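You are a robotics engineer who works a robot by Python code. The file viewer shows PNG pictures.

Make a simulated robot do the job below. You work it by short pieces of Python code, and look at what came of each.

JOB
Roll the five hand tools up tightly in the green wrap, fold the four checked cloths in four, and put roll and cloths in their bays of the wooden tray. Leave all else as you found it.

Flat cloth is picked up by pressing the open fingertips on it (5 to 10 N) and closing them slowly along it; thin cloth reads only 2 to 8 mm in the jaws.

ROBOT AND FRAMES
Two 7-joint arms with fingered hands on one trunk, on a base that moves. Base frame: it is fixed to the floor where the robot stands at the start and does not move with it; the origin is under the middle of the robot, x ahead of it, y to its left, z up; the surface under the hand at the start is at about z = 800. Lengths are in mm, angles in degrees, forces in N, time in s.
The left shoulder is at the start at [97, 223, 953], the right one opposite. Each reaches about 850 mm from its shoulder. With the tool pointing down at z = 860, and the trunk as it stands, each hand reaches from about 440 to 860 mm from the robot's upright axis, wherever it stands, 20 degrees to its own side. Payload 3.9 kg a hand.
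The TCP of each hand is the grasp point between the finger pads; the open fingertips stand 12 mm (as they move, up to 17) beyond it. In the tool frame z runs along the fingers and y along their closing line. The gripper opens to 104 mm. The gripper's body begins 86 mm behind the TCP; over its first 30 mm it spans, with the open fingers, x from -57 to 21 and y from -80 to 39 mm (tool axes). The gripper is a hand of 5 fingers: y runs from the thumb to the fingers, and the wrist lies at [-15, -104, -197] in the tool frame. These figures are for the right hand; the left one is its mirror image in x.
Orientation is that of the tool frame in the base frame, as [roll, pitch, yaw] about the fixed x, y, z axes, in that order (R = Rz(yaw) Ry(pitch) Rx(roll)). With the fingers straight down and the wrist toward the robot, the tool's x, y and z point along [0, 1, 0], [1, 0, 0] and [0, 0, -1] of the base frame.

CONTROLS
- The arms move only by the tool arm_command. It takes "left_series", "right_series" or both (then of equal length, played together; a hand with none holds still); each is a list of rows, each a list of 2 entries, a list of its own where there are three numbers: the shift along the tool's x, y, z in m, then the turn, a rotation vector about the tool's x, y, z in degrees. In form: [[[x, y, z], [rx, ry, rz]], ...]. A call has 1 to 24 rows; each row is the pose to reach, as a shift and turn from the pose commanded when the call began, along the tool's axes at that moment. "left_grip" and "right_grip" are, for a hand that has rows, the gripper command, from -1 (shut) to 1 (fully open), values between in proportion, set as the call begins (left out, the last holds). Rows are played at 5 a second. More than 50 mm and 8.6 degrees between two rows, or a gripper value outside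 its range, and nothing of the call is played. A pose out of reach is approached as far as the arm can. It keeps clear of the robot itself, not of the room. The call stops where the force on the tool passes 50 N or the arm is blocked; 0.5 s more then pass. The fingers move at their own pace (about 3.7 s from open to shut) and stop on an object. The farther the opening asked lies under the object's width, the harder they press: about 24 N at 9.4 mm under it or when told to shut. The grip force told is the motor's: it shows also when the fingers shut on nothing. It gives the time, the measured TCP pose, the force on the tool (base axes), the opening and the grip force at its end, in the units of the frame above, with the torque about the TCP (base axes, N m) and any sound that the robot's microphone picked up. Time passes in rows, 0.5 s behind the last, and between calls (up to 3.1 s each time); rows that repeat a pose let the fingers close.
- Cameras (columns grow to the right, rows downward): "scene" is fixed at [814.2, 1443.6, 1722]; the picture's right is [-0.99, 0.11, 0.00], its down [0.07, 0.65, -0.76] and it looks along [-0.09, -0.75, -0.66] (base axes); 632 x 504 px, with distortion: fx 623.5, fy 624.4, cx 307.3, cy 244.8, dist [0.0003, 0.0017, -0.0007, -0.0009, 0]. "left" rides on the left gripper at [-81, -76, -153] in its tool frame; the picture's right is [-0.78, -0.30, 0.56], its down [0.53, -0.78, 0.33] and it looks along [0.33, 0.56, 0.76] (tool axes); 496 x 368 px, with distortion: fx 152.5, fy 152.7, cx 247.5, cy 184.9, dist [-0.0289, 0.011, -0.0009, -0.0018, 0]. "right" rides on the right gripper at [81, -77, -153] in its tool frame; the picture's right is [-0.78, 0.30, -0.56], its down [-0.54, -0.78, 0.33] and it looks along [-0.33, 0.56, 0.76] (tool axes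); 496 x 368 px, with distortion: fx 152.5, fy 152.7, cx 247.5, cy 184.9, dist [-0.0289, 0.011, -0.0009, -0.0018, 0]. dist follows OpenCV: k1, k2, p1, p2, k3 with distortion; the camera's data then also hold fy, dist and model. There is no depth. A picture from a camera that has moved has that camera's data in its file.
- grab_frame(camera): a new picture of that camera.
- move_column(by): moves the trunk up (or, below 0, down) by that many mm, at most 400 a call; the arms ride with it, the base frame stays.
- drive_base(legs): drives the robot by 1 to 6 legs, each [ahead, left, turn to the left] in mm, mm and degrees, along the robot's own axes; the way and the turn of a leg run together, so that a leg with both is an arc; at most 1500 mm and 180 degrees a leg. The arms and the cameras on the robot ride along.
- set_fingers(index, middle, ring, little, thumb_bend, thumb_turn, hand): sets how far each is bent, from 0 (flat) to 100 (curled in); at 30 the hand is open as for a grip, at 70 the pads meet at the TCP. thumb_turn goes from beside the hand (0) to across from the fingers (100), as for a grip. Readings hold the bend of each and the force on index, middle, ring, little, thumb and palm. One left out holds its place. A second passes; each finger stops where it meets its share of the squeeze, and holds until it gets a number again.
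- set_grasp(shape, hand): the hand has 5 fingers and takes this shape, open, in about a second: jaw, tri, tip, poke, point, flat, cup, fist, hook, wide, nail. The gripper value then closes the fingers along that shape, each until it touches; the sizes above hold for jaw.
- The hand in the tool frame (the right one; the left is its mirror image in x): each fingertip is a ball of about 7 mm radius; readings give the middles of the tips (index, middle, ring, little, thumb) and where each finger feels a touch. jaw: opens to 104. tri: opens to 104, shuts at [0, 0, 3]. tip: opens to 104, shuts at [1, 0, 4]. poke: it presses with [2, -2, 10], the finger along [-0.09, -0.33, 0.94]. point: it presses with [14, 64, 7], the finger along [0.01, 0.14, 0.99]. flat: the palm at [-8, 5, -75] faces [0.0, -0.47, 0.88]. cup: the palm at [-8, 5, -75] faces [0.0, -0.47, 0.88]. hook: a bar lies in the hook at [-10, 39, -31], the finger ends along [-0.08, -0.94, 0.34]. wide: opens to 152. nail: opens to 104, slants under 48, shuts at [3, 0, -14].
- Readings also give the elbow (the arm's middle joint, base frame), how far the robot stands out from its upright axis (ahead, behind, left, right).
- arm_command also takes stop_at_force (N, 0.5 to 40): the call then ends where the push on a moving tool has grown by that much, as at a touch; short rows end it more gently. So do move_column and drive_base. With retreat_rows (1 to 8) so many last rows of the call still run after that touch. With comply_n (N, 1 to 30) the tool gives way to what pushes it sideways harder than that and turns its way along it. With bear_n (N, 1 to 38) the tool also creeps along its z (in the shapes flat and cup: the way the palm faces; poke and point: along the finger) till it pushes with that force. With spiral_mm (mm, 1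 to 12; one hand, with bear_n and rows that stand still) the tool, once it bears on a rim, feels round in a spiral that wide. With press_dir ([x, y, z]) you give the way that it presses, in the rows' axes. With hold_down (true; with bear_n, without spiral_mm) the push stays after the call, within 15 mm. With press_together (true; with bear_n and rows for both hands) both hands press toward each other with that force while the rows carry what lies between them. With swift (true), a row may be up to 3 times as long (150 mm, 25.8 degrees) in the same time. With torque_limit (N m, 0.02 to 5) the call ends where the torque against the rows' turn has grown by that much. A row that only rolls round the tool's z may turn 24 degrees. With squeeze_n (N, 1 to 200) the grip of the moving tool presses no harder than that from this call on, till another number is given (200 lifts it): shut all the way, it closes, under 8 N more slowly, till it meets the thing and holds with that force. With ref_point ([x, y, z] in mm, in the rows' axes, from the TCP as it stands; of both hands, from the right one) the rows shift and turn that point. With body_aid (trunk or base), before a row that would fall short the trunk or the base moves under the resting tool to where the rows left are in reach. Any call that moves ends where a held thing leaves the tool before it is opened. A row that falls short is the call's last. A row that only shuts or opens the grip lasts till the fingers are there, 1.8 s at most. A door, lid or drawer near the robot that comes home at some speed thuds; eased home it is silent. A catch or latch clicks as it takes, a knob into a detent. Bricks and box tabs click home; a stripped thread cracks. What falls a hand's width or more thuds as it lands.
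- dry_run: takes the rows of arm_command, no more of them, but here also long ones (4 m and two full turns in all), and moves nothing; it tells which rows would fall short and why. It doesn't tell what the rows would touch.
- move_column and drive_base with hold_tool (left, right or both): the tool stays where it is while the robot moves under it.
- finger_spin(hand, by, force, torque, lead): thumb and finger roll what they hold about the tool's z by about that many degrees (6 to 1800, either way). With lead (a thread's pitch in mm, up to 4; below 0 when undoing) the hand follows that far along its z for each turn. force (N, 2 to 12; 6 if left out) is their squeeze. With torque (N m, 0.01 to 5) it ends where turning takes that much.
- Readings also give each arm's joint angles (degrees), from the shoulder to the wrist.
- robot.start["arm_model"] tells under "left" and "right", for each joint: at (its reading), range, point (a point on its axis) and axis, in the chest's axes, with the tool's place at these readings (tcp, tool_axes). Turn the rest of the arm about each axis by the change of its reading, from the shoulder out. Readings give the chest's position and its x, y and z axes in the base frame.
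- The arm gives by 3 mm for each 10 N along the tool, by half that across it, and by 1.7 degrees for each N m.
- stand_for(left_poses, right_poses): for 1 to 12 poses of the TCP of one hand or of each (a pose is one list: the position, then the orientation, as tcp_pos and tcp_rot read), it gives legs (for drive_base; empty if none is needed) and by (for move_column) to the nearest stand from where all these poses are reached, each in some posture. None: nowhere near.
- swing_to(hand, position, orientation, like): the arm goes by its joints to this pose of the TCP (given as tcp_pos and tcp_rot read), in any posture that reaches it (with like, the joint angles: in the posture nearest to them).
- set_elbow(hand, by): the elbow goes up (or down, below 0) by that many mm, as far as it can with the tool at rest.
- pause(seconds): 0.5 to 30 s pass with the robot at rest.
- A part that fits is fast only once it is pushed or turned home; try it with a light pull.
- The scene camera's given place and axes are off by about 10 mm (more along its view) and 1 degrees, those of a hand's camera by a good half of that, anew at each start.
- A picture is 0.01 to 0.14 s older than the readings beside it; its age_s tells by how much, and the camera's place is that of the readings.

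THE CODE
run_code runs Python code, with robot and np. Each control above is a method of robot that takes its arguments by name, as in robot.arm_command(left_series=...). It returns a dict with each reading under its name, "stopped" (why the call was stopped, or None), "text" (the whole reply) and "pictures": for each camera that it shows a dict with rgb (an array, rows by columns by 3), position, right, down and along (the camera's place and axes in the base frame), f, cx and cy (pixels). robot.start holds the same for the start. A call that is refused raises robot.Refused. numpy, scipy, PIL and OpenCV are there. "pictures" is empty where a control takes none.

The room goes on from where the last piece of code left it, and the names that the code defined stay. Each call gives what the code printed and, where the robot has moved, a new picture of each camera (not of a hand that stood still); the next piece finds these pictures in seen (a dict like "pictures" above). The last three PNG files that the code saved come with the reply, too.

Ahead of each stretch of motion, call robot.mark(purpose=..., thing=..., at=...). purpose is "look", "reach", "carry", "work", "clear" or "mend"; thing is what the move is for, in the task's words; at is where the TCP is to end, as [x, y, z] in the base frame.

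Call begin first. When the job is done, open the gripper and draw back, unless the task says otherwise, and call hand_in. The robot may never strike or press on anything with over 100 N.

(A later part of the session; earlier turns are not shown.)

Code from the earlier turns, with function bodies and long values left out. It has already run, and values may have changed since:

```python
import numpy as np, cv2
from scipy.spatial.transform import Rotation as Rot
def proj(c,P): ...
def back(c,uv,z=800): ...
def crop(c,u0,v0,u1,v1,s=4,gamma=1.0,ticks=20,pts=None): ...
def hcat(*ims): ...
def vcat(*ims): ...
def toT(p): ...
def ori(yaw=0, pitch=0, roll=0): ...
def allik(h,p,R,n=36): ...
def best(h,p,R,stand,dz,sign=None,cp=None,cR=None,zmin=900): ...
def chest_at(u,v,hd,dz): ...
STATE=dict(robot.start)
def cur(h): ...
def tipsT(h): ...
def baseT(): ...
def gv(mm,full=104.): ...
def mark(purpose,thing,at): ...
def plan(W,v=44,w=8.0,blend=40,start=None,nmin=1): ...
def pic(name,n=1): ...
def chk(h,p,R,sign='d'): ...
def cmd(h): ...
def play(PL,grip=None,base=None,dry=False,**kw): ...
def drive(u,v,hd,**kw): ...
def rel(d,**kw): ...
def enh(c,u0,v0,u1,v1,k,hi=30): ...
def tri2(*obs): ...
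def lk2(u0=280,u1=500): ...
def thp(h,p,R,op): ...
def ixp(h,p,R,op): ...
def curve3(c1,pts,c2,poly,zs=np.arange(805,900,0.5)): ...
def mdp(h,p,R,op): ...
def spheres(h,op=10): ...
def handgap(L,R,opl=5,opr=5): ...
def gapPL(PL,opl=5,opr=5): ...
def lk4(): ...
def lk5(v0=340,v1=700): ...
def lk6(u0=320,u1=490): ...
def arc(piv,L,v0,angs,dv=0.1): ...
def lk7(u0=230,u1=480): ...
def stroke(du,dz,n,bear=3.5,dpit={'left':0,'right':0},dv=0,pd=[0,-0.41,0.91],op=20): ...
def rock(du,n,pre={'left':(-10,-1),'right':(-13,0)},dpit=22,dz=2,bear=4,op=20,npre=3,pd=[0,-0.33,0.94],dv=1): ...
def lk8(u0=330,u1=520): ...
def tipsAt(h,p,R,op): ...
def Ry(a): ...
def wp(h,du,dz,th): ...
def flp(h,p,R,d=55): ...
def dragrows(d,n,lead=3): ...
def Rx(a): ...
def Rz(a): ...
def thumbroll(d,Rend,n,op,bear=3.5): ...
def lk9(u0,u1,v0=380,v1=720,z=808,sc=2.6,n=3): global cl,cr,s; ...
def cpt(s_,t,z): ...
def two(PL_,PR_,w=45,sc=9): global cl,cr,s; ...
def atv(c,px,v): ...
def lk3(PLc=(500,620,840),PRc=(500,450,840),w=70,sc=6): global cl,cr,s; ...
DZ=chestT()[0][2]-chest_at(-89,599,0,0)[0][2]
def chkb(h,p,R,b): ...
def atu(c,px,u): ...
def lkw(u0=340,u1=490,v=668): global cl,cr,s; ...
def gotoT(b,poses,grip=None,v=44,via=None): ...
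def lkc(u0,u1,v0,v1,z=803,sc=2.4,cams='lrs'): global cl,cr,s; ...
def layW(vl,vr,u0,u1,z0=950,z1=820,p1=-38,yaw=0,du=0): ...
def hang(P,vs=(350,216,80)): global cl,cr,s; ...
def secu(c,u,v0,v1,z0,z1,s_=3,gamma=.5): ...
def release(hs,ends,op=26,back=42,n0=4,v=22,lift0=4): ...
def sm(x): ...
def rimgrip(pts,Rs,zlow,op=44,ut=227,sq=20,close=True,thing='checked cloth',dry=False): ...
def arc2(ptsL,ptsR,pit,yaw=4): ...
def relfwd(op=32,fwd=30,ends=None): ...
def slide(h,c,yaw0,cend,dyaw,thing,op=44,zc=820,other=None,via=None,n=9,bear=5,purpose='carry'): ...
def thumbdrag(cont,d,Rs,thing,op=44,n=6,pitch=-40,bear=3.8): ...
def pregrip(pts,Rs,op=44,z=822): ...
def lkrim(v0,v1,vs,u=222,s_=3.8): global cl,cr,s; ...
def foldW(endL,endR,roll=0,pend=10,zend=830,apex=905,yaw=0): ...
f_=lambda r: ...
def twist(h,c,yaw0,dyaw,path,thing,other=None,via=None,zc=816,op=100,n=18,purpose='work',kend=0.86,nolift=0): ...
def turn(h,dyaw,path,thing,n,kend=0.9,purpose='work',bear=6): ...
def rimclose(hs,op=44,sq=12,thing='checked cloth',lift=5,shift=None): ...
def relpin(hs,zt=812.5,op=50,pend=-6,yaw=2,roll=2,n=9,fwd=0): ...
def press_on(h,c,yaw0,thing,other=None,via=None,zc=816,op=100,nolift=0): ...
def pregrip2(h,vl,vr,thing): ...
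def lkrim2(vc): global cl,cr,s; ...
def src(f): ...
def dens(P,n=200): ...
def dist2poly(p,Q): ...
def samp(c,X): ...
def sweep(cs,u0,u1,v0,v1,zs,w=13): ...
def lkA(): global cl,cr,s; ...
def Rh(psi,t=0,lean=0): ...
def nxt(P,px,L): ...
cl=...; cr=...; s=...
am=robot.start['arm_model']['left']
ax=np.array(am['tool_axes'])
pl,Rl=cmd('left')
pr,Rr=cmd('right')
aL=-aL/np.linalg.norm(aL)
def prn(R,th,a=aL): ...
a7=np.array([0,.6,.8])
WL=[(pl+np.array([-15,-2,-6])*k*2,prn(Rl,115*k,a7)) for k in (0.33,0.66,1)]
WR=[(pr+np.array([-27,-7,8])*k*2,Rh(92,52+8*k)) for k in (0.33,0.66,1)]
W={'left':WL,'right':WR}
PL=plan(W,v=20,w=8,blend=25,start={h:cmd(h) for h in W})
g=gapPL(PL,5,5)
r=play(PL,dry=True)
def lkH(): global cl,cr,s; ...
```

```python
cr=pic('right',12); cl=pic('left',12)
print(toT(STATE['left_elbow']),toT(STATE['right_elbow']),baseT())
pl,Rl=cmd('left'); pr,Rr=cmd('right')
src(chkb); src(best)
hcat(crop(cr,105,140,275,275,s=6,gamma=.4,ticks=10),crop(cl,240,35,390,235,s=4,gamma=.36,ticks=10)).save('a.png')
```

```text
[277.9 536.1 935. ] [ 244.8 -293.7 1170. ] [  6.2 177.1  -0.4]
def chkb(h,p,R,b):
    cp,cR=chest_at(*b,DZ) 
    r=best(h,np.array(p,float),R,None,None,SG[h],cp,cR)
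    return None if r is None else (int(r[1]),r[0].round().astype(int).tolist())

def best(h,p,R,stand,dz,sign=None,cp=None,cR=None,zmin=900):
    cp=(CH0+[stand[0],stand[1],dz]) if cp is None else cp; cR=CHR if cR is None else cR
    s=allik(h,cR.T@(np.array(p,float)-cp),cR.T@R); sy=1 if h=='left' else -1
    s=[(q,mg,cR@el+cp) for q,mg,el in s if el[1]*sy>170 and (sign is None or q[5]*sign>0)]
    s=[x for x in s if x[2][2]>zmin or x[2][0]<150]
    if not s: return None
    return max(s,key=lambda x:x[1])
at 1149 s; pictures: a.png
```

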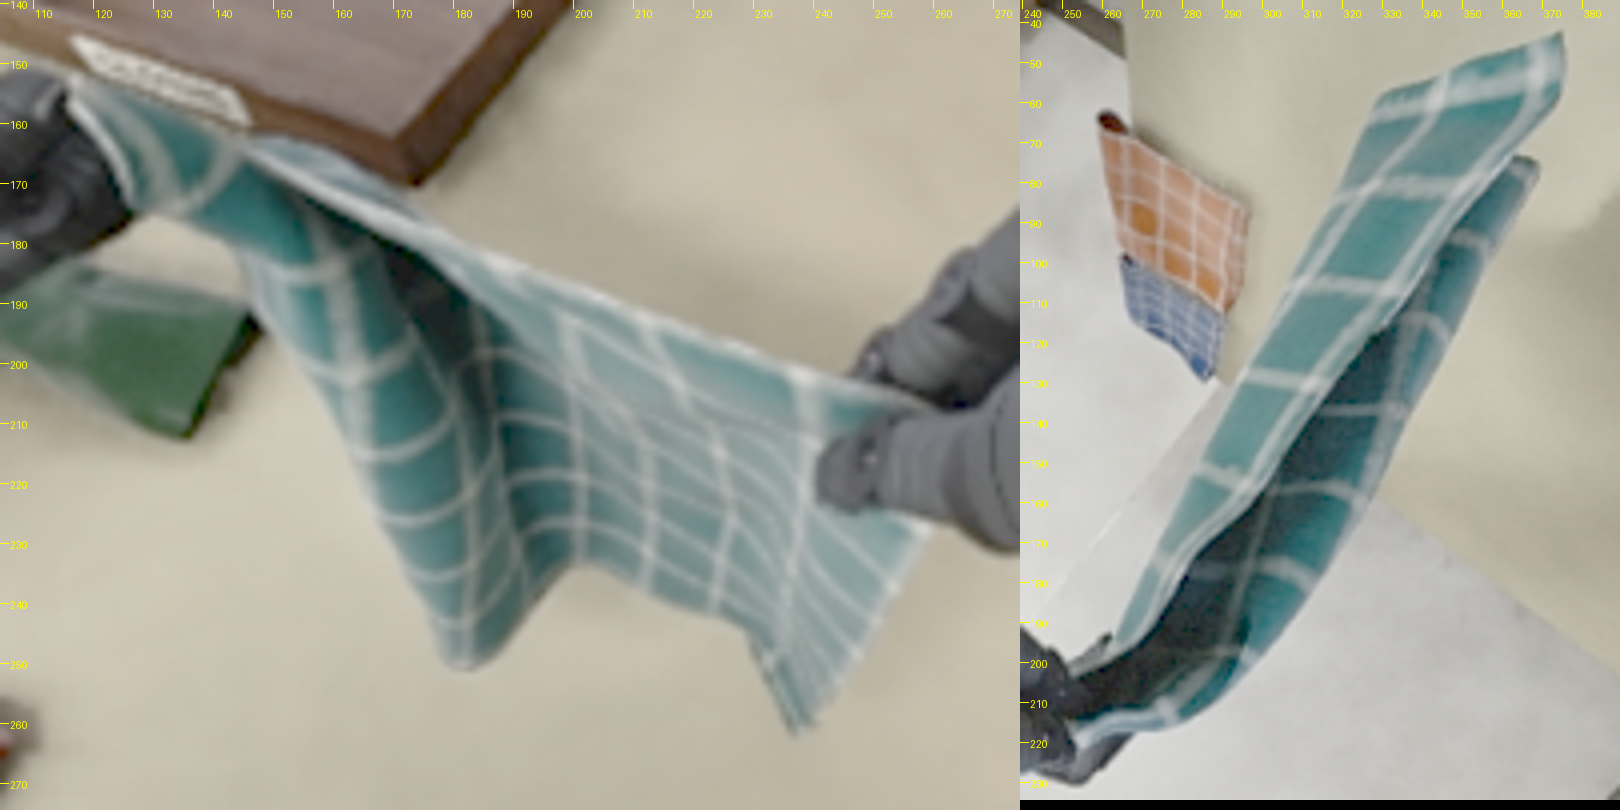

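```python
def sols(h,p,R,b):
    cp,cR=chest_at(*b,DZ); S=allik(h,cR.T@(np.array(p,float)-cp),cR.T@R)
    return [(q,mg,cR@el+cp) for q,mg,el in S]
def bestL(p,R,b):
    S=[x for x in sols('left',p,R,b) if x[0][5]<0 and x[0][4]>0 and x[0][6]<0 and (x[2][2]>895 or x[2][0]<150) and x[2][1]-b[1]>170]
    if not S: return None
    q,mg,el=max(S,key=lambda x:x[1]); return int(mg),q.round().astype(int).tolist(),el.round().astype(int).tolist()
b=(-190,160,0)
for yaw in (-45,-60,-75):
    for pt in (-40,-25):
        for th in (80,100,115):
            R=prn(ori(yaw,pt,-10),th,a7); y=R[:,1]
            print(yaw,pt,th,'phi',round(float(np.degrees(np.arctan2(-y[2],y[0]))%360)),bestL((455,245,855),R,b))
print(bestL((215,290,1020),Rl,b))
```

```text
-45 -40 80 phi 206 (50, [43, 30, -40, 83, 93, -31, -122], [38, 534, 899])
-45 -40 100 phi 151 (29, [41, 29, -39, 84, 93, -31, -143], [31, 533, 892])
-45 -40 115 phi 129 (12, [40, 29, -38, 83, 93, -31, -160], [26, 530, 886])
-45 -25 80 phi 172 (60, [74, 39, -82, 83, 98, -22, -97], [97, 572, 1024])
-45 -25 100 phi 141 (57, [64, 38, -69, 85, 88, -28, -114], [82, 569, 985])
-45 -25 115 phi 129 (42, [62, 38, -68, 85, 87, -28, -130], [77, 570, 979])
-60 -40 80 phi 193 (30, [43, 16, -17, 69, 93, -64, -141], [54, 470, 879])
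-60 -40 100 phi 163 (10, [41, 16, -16, 70, 92, -64, -162], [46, 469, 872])
-60 -40 115 phi 145 None
-60 -25 80 phi 176 (47, [56, 27, -42, 71, 96, -57, -125], [85, 520, 940])
-60 -25 100 phi 154 (27, [50, 23, -32, 73, 87, -62, -145], [73, 503, 913])
-60 -25 115 phi 141 (11, [48, 23, -31, 73, 87, -63, -161], [67, 503, 907])
-75 -40 80 phi 189 (16, [53, 12, -12, 48, 94, -84, -155], [99, 448, 919])
-75 -40 100 phi 168 None
-75 -40 115 phi 153 None
-75 -25 80 phi 177 (28, [59, 17, -28, 54, 93, -80, -143], [111, 471, 945])
-75 -25 100 phi 160 (8, [57, 18, -28, 56, 93, -80, -163], [103, 476, 936])
-75 -25 115 phi 148 None
(20, [28, 27, 6, 116, 111, -95, -149], [-23, 533, 857])
at 1149 s; pictures: none, as the robot has not moved
```

```python
print([np.asarray(back(cr,p,876.)).ravel().round() for p in ((237,262),(228,246),(201,233),(181,251))], np.asarray(back(cl,(375,43),876.)).ravel().round(), np.asarray(back(cl,(366,75),876.)).ravel().round())
print(tri2((cl,329,58),(cr,181,251)))
mark('carry','teal checked cloth',[283,223,1118]); drive(-190,150,0)
lkH()
```

```text
[array([455.,  70., 876.]), array([482., 105., 876.]), array([487., 183., 876.]), array([431., 206., 876.])] [468. 242. 876.] [482. 204. 876.]
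(array([429.1, 204.3, 882.5]), [1.3, 1.3])
left T [ 283.6  225.4 1117.8] ypr [-148.1   21.3   89.7] F [-0.7 -0.4  1.4] gap 0.0 gf 12.4 ff [0.1, 0.0, 0.0, 0.0, 0.0, 0.0] q [  53.   25.  -10.  104.  108.  -88. -140.]
right T [ 287.2   47.4 1111.1] ypr [ 2.2 -0.1 30.1] F [ 0.3  0.2 -1.5] gap 0.0 gf 12.0 ff [0.1, 0.1, 0.0, 0.1, 0.1, 0.0] q [107.  53. -74. 115.  85. -69.  75.]
base [-191.2  152.2   -0.1]
at 1153 s; pictures: scene, right, left, a.png
```

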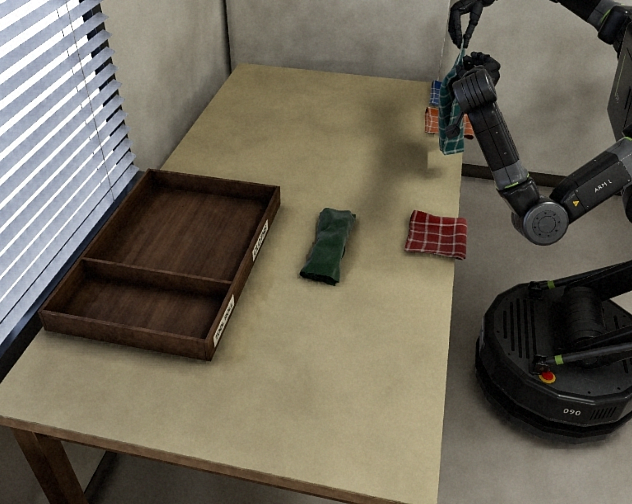

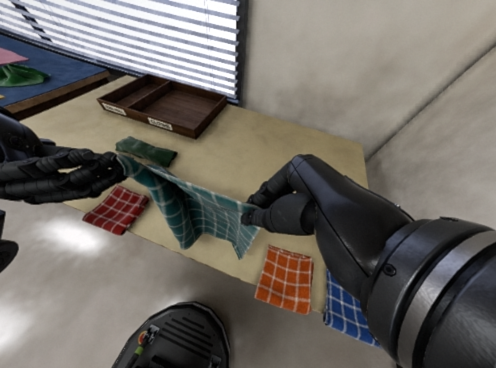

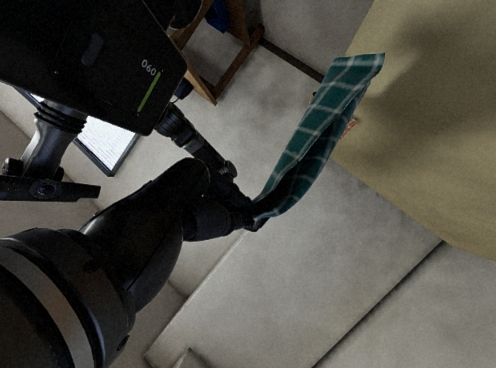

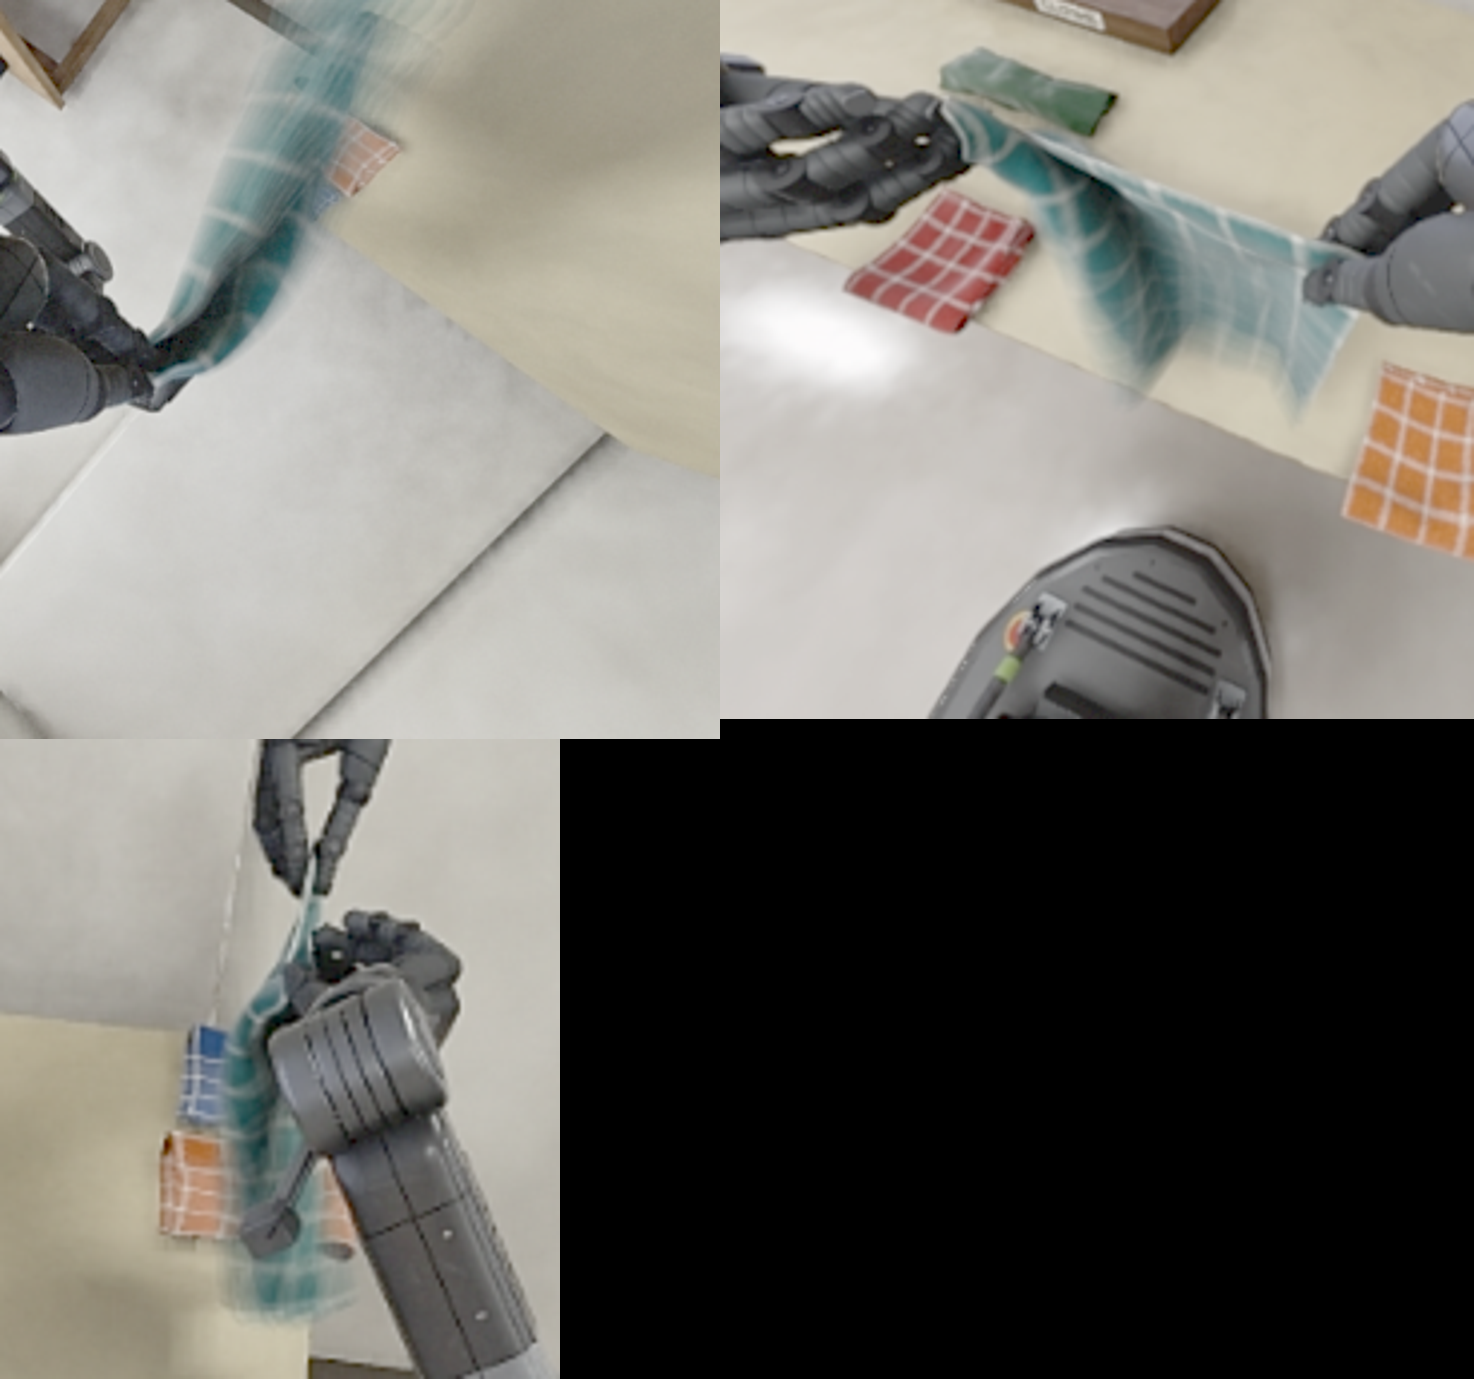

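```python
pl,Rl=cmd('left'); pr,Rr=cmd('right')
Rl2=prn(ori(-72,-28,-10),108,a7); Rl3=prn(ori(-60,-25,-10),104,a7)
W={'left':[(np.array([226,280,1078.]),Rl),(np.array([208,300,1008.]),Rl2),(np.array([268,287,948.]),Rl2),(np.array([365,262,888.]),Rl3),(np.array([424,247,858.]),Rl3)],
   'right':[(np.array([226,101,1072.]),ori(2,0,24)),(np.array([208,119,1003.]),ori(2,0,16)),(np.array([268,105,942.]),ori(2,6,10)),(np.array([370,80,876.]),ori(2,14,5)),(np.array([434,66,832.]),ori(2,20,3))]}
PL=plan(W,v=24,w=7,blend=30,start={h:cmd(h) for h in W}); g=gapPL(PL,5,5); print(g,len(PL['left']),[int(np.linalg.norm(a[0]-b[0])) for a,b in zip(PL['left'],PL['right'])]); r=play(PL,dry=True)
print([(p+R@np.array([-81,-76,-153.])).round().tolist() for p,R in PL['left'][-6:]])
if 'every row is in reach' in r['text'] and g[0]>15:
    mark('work','teal checked cloth',PL['right'][-1][0]); play(PL); print(toT(STATE['left_elbow']))
    lkc(180,500,0,340,z=805,sc=1.9)
```

```text
(np.float64(105.7), 17, 34) 20 [178, 178, 177, 178, 178, 179, 180, 182, 183, 184, 184, 184, 184, 184, 184, 184, 184, 183, 183, 183]
dry 20 every row is in reach
left fingertips at the last pose, as now bent (base frame): [[480.0, 101.0, 848.0], [479.0, 92.0, 865.0], [478.0, 90.0, 883.0], [468.0, 91.0, 900.0], [485.0, 102.0, 859.0]]
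right fingertips at the last pose, as now bent (base frame): [[438.0, -68.0, 826.0], [431.0, -82.0, 825.0], [425.0, -98.0, 831.0], [426.0, -115.0, 841.0], [426.0, -69.0, 830.0]]
[[262.0, 438.0, 902.0], [273.0, 429.0, 893.0], [292.0, 423.0, 883.0], [312.0, 418.0, 872.0], [326.0, 414.0, 865.0], [333.0, 413.0, 862.0]]
left T [423.4 247.  858. ] ypr [-126.6   18.6   69.4] F [-0.4 -1.9  1. ] gap 0.0 gf 11.1 ff [0.0, 0.0, 0.0, 0.0, 0.0, 0.1] q [  40.   20.  -19.   83.   78.  -71. -146.]
right T [433.7  66.6 832.4] ypr [ 1.9 20.   3. ] F [0.6 1.  0.2] gap 0.0 gf 11.6 ff [0.0, 0.0, 0.0, 0.1, 0.0, 0.0] q [ 90.  17. -94.  59.  79. -68.  44.]
[ 40. 482. 879.]
at 1161 s; pictures: scene, right, left, a.png
```

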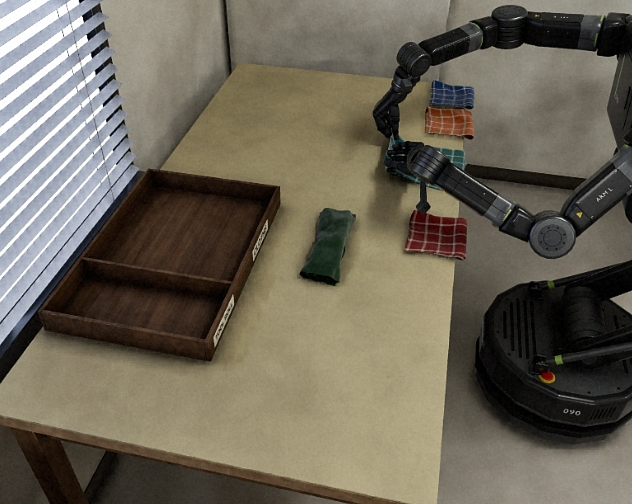

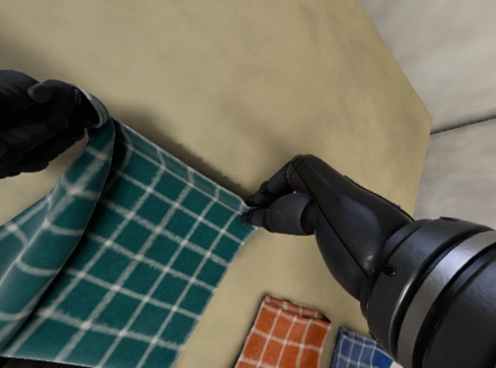

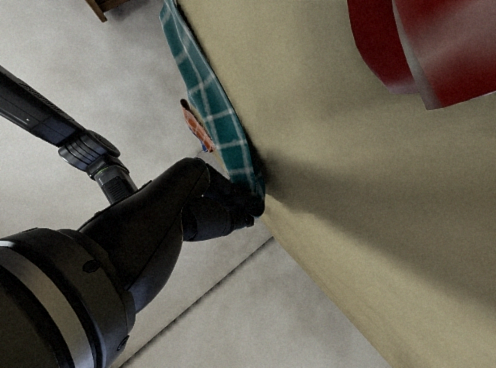

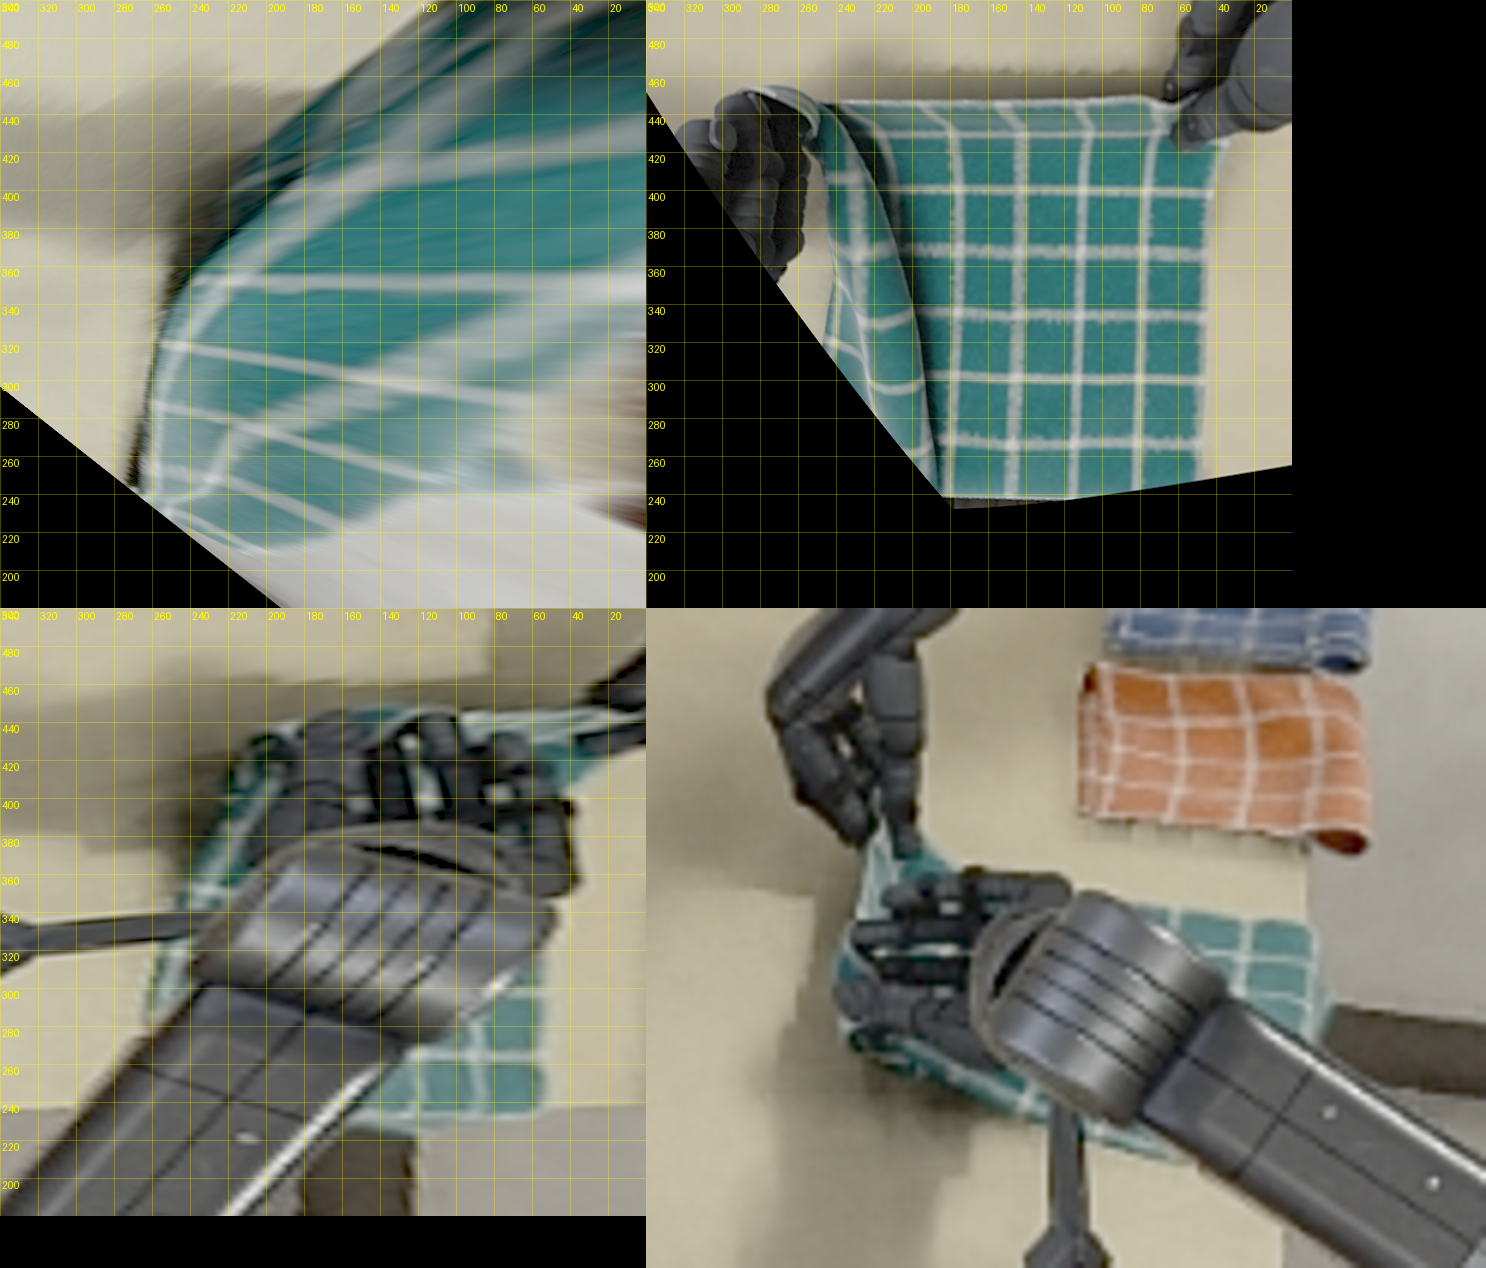

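```python
PL=relpin(['right'],zt=813,fwd=8)
pl,Rl=cmd('left'); print(Rl.T.round(2))
PL['left']=[(pl+(-Rl[:,2]*22+np.array([0,10,4.]))*np.clip((i-2)/6,0,1),Rl) for i in range(9)]
mark('clear','teal checked cloth',PL['right'][-1][0]); play(PL,grip={'left':gv(44),'right':gv(50)})
print(tipsT('left'),tipsT('right')[4])
lkc(180,500,0,340,z=805,sc=1.9,cams='rs')
```

```text
[[ 0.1 -0.5  0.9]
 [-0.6 -0.8 -0.3]
 [ 0.8 -0.5 -0.3]]
right T [467.9  67.3 819.4] ypr [ 2.  -6.   1.8] F [-0.  -0.6 -1. ] gap 49.0 gf 0.0 ff [0.1, 0.1, 0.0, 0.0, 0.1, 0.0] q [  88.   24. -100.   76.   46.  -52.   71.]
left T [405.4 266.3 869. ] ypr [-126.5   18.6   69.4] F [-0.2 -0.6  1.2] gap 43.8 gf 0.0 ff [0.0, 0.1, 0.0, 0.0, 0.0, 0.0] q [  38.   23.  -17.   88.   79.  -72. -144.]
[[392.5 244.5 853.6]
 [394.3 237.1 868.8]
 [391.4 231.1 883.4]
 [382.1 228.6 900.9]
 [425.1 287.2 877.5]] [435.6  65.8 813.3]
at 1164 s; pictures: scene, right, left, a.png
```

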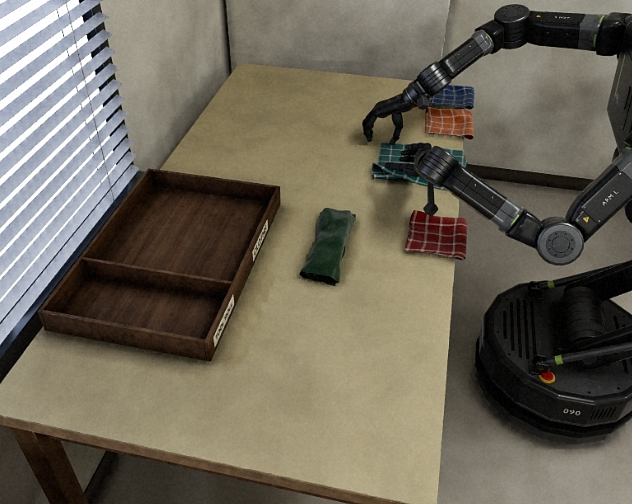

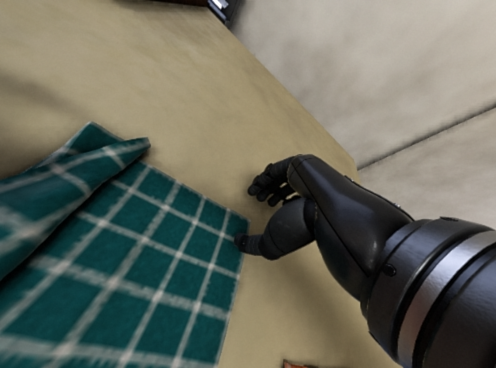

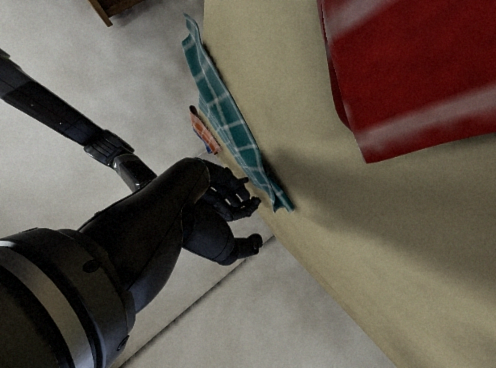

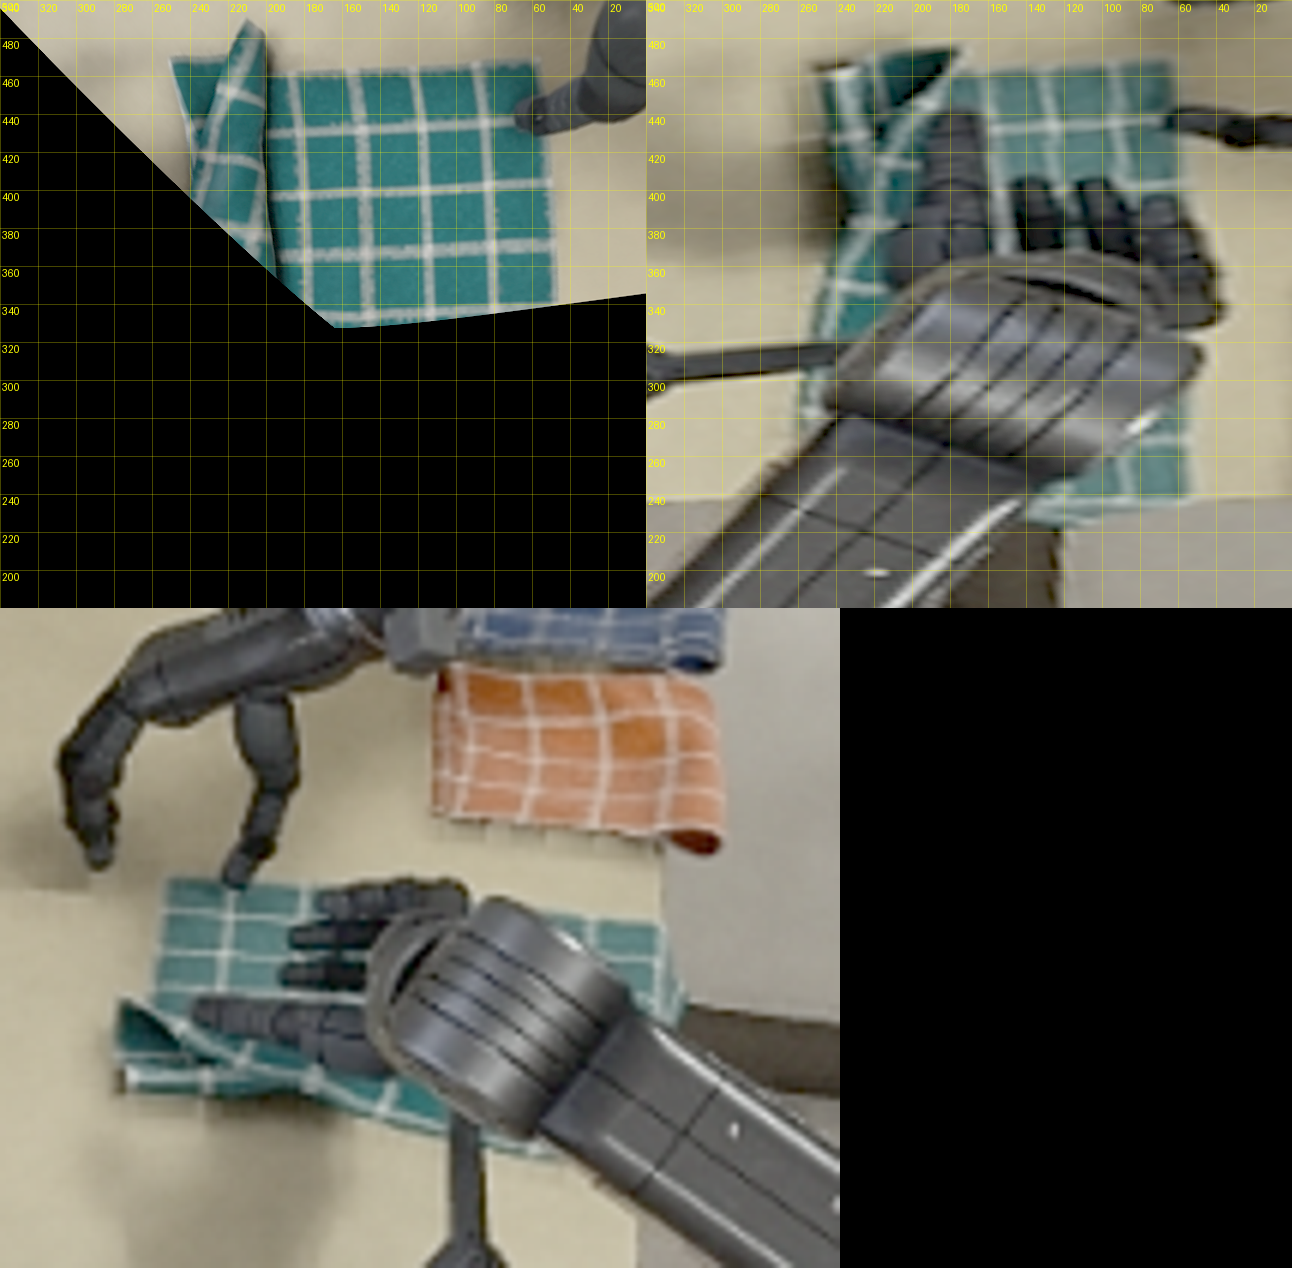

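```python
pl,Rl=cmd('left'); pr,Rr=cmd('right')
RaL=ori(-4,-40,-12); RaR=ori(4,-40,10)
from scipy.spatial.transform import Slerp
def sl(Ra,Rb,k): return Slerp([0,1],Rot.from_matrix([Ra,Rb]))(k).as_matrix()
W={'left':[(pl+[-15,15,40],sl(Rl,RaL,.12)),(np.array([370,300,945.]),sl(Rl,RaL,.55)),thp('left',(285,285,895),RaL,44)],
   'right':[(pr+[0,0,30],Rr),(np.array([390,60,880.]),sl(Rr,RaR,.5)),thp('right',(276,72,850),RaR,50)]}
PL=plan(W,v=36,blend=25,start={h:cmd(h) for h in W}); g=gapPL(PL,46,50); print(g,len(PL['left'])); r=play(PL,dry=True)
print([(p+R@np.array([-81,-76,-153.])).round().tolist() for p,R in PL['left'][::2]])
if 'every row is in reach' in r['text'] and g[0]>15:
    mark('reach','near edge of the teal checked cloth',PL['left'][-1][0]); play(PL)
    lkc(190,500,20,320,z=808,sc=2.1)
```

```text
(np.float64(77.1), 17, 34) 18
dry 18 every row is in reach
left fingertips at the last pose, as now bent (base frame): [[398.0, 160.0, 933.0], [406.0, 175.0, 930.0], [414.0, 191.0, 931.0], [416.0, 208.0, 939.0], [359.0, 183.0, 895.0]]
right fingertips at the last pose, as now bent (base frame): [[335.0, -23.0, 892.0], [332.0, -40.0, 890.0], [328.0, -56.0, 891.0], [320.0, -71.0, 899.0], [285.0, -17.0, 850.0]]
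[[304.0, 433.0, 879.0], [266.0, 427.0, 897.0], [237.0, 407.0, 901.0], [212.0, 383.0, 911.0], [191.0, 355.0, 925.0], [171.0, 326.0, 942.0], [153.0, 296.0, 957.0], [142.0, 269.0, 975.0], [138.0, 252.0, 992.0]]
left T [306.  283.6 916.2] ypr [ -4.1 -39.9 -11.8] F [-0.  -0.5  0.8] gap 43.8 gf 0.1 ff [0.0, 0.0, 0.1, 0.1, 0.0, 0.0] q [  8.   1.  -6. 132.  10. -58.   3.]
right T [299.7  73.4 873.1] ypr [  3.7 -40.   10.1] F [-1.  -0.3 -2.5] gap 49.0 gf 0.1 ff [0.0, 0.1, 0.0, 0.0, 0.0, 0.1] q [  73.   44. -103.  128.  -20.  -75.  107.]
at 1169 s; pictures: scene, right, left, a.png
```

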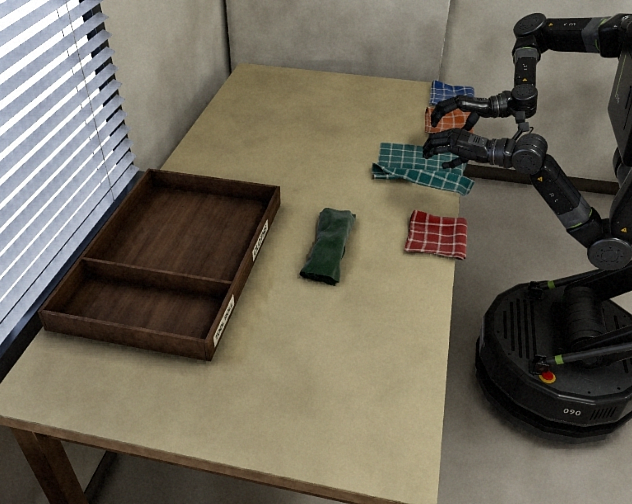

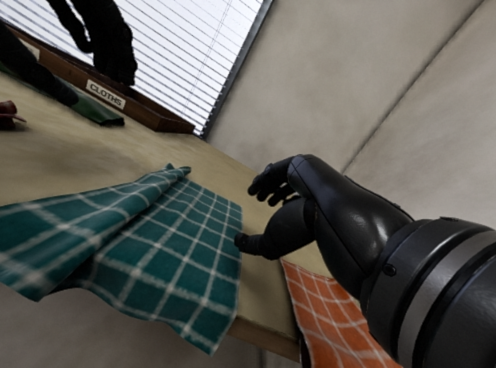

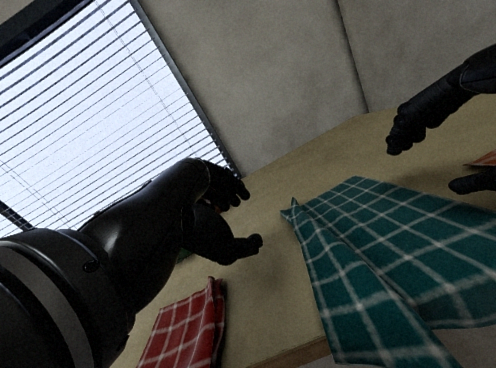

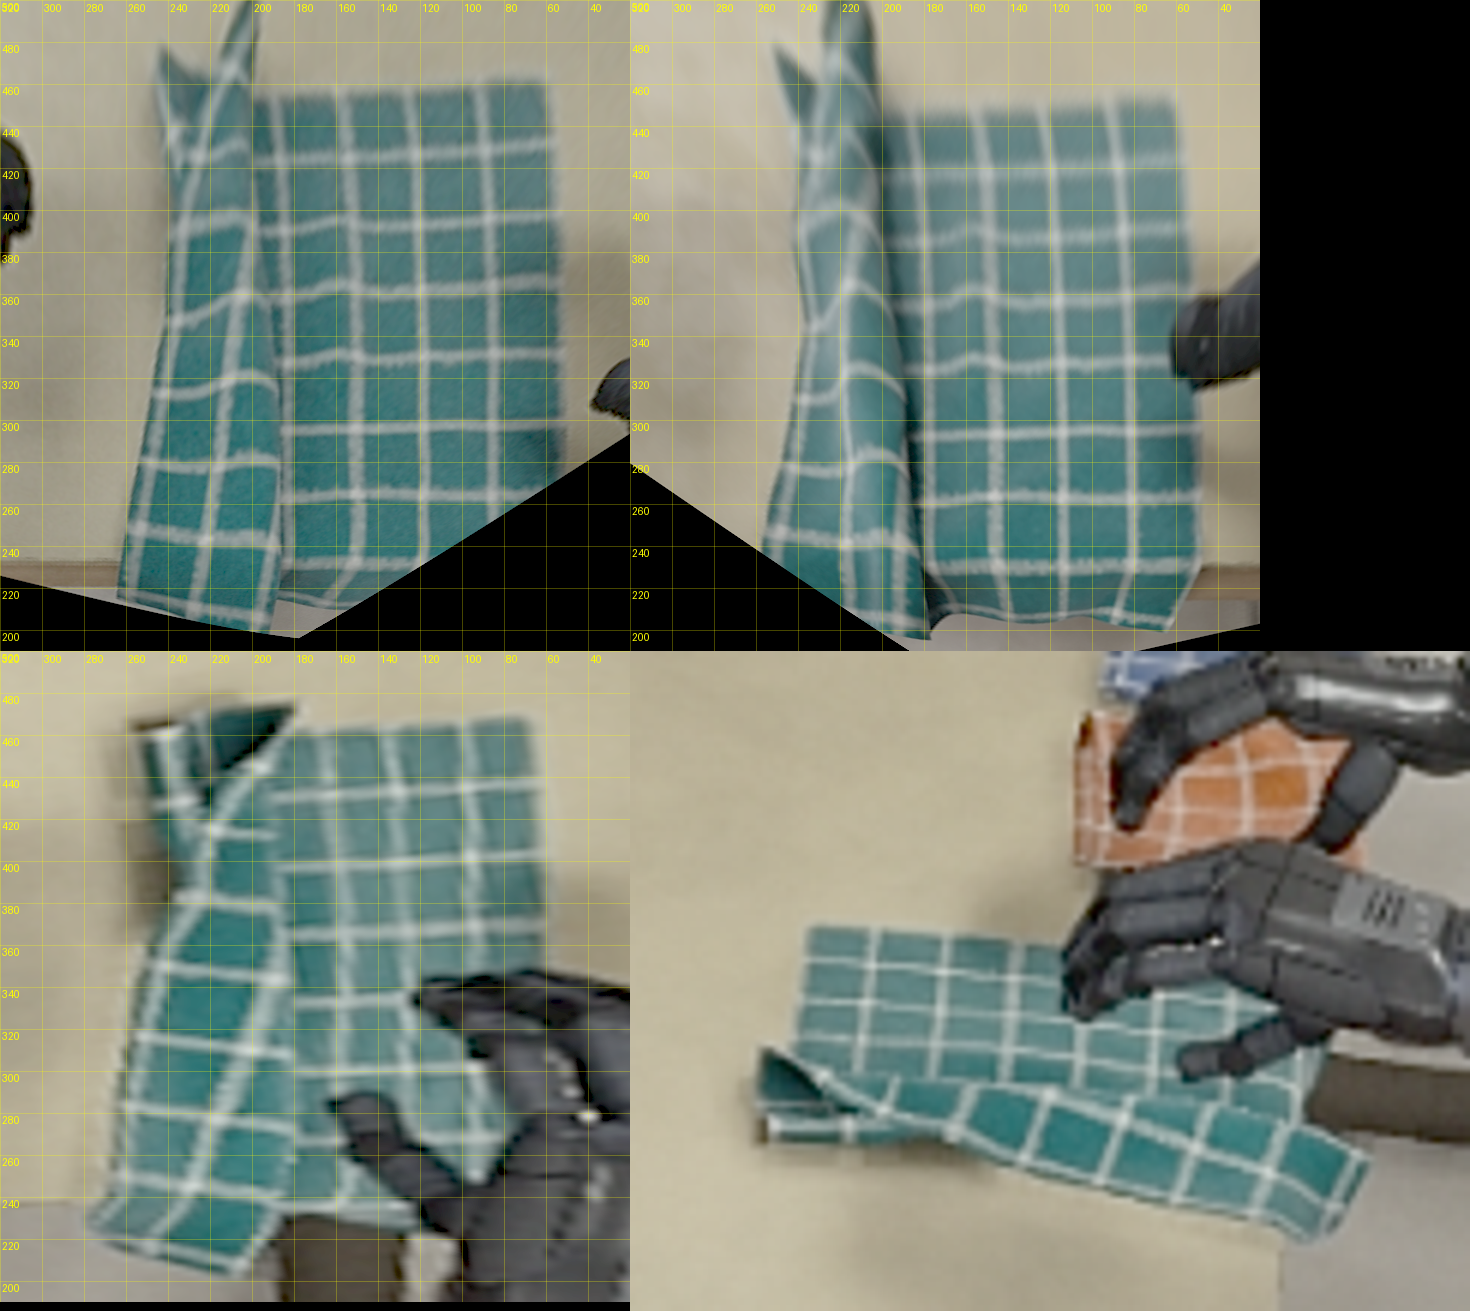

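```python
def nxt2(c,P,px,L):
    o=np.array(c['position'],float); P=np.array(P,float)
    q=np.asarray(back(c,px,700.)).ravel(); d=(q-o)/np.linalg.norm(q-o); b=d@(o-P); cc=(o-P)@(o-P)-L*L; D=b*b-cc
    return [(o+d*t).round(0) for t in (-b-np.sqrt(max(D,0)),-b+np.sqrt(max(D,0)))]
hcat(crop(cr,130,270,260,368,s=6,gamma=.42,ticks=10,pts=None),crop(cl,300,280,440,368,s=5,gamma=.38,ticks=10)).save('a.png')
print(np.asarray(back(cr,(236,314),803.5)).ravel(), nxt2(cr,np.asarray(back(cr,(236,314),803.5)).ravel(),(210,355),39))
print(np.asarray(back(cr,(200,300),803.5)).ravel())
print(proj(s,np.array([[215,268,800.]])))
crop(s,445,165,485,205,s=16,gamma=.45,ticks=5).save('b.png')
```

```text
[234.5  45.8 803.5] [array([200.,  64., 805.]), array([217.,  52., 769.])]
[233.4  83.7 803.5]
[[467.7 196.1]]
at 1169 s; pictures: a.png, b.png
```

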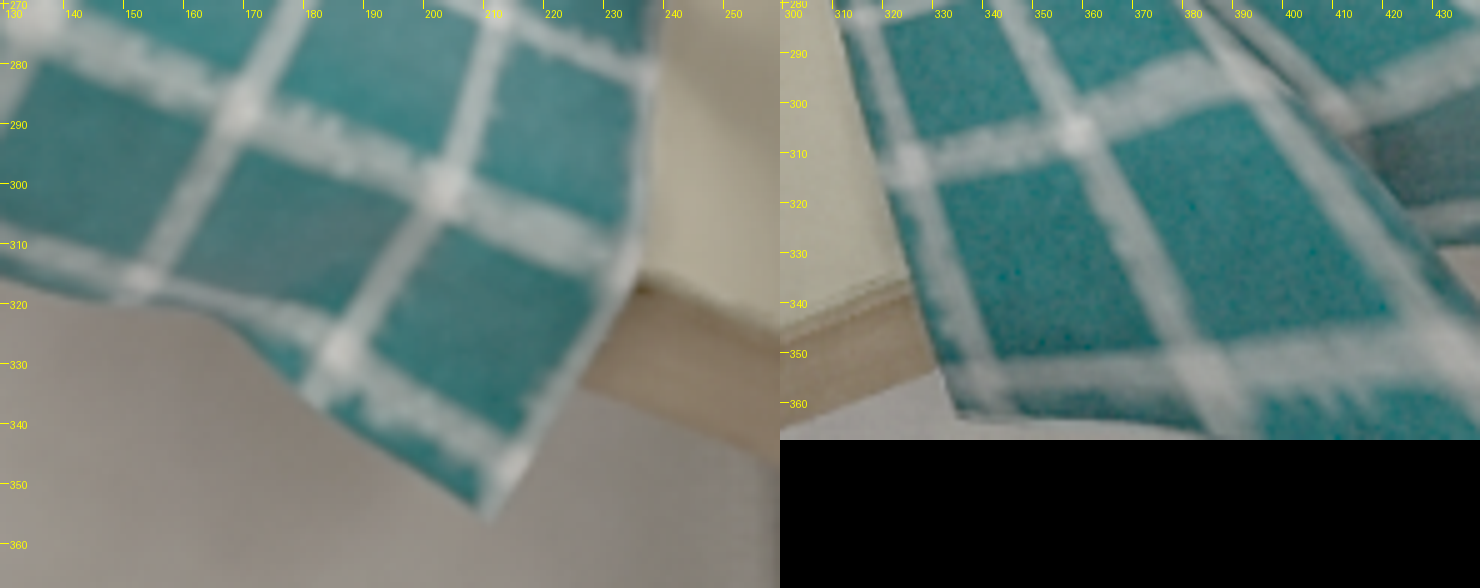

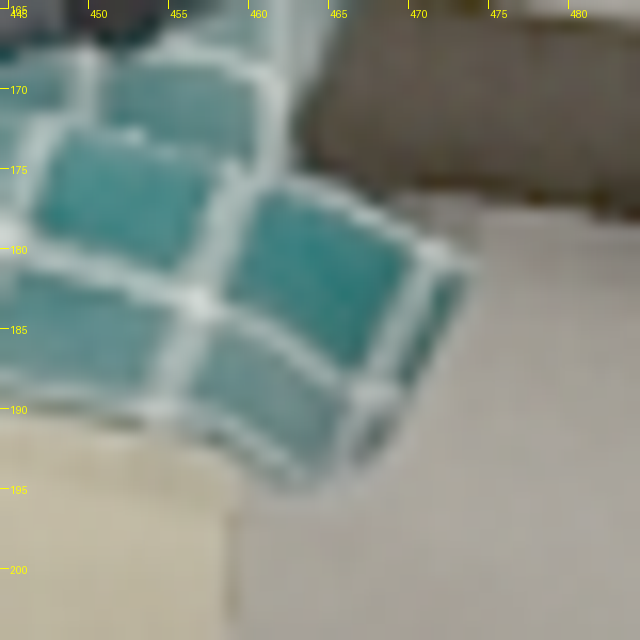

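```python
print(tri2((cl,335,363),(s,463,195.3)),tri2((cl,383,353),(s,467.5,189)),tri2((cl,359,306),(s,457,183.3)),tri2((cl,326,313),(s,454.3,190)))
for px in ((5,275),(38,301)): print(px)
ReL2=ori(-4,-52,-14); ReR2=ori(4,-52,12)
Rs={'left':ReL2,'right':ReR2}
W={'left':[thp('left',P,ReL2,44) for P in ((225,255,862),(194,243,822),(197,243,779),(228,243,778),(228.5,243,792),(228,243,804))],
   'right':[thp('right',P,ReR2,44) for P in ((225,72,838),(192,71,810),(196,70,759),(227,70,758),(227.5,70,790),(225,70,803))]}
PL=plan(W,v=22,blend=9,start={h:cmd(h) for h in W}); g=gapPL(PL,46,50); print(g,len(PL['left'])); r=play(PL,dry=True)
crop(cr,0,200,110,320,s=7,gamma=.42,ticks=10).save('a.png')
```

```text
(array([223.3, 264.8, 796.4]), [3.6, 3.6]) (array([216.2, 226.6, 793.9]), [0.5, 0.5]) (array([244.8, 221.3, 803.7]), [0.2, 0.2]) (array([250.2, 253.4, 803.5]), [0.2, 0.2])
(5, 275)
(38, 301)
(np.float64(65.1), 34, 34) 12
dry 12 every row is in reach
left fingertips at the last pose, as now bent (base frame): [[323.0, 141.0, 851.0], [332.0, 155.0, 848.0], [339.0, 171.0, 849.0], [341.0, 189.0, 855.0], [292.0, 160.0, 804.0]]
right fingertips at the last pose, as now bent (base frame): [[274.0, -6.0, 852.0], [273.0, -23.0, 850.0], [269.0, -39.0, 851.0], [259.0, -55.0, 858.0], [234.0, -3.0, 800.0]]
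at 1169 s; pictures: scene, a.png
```

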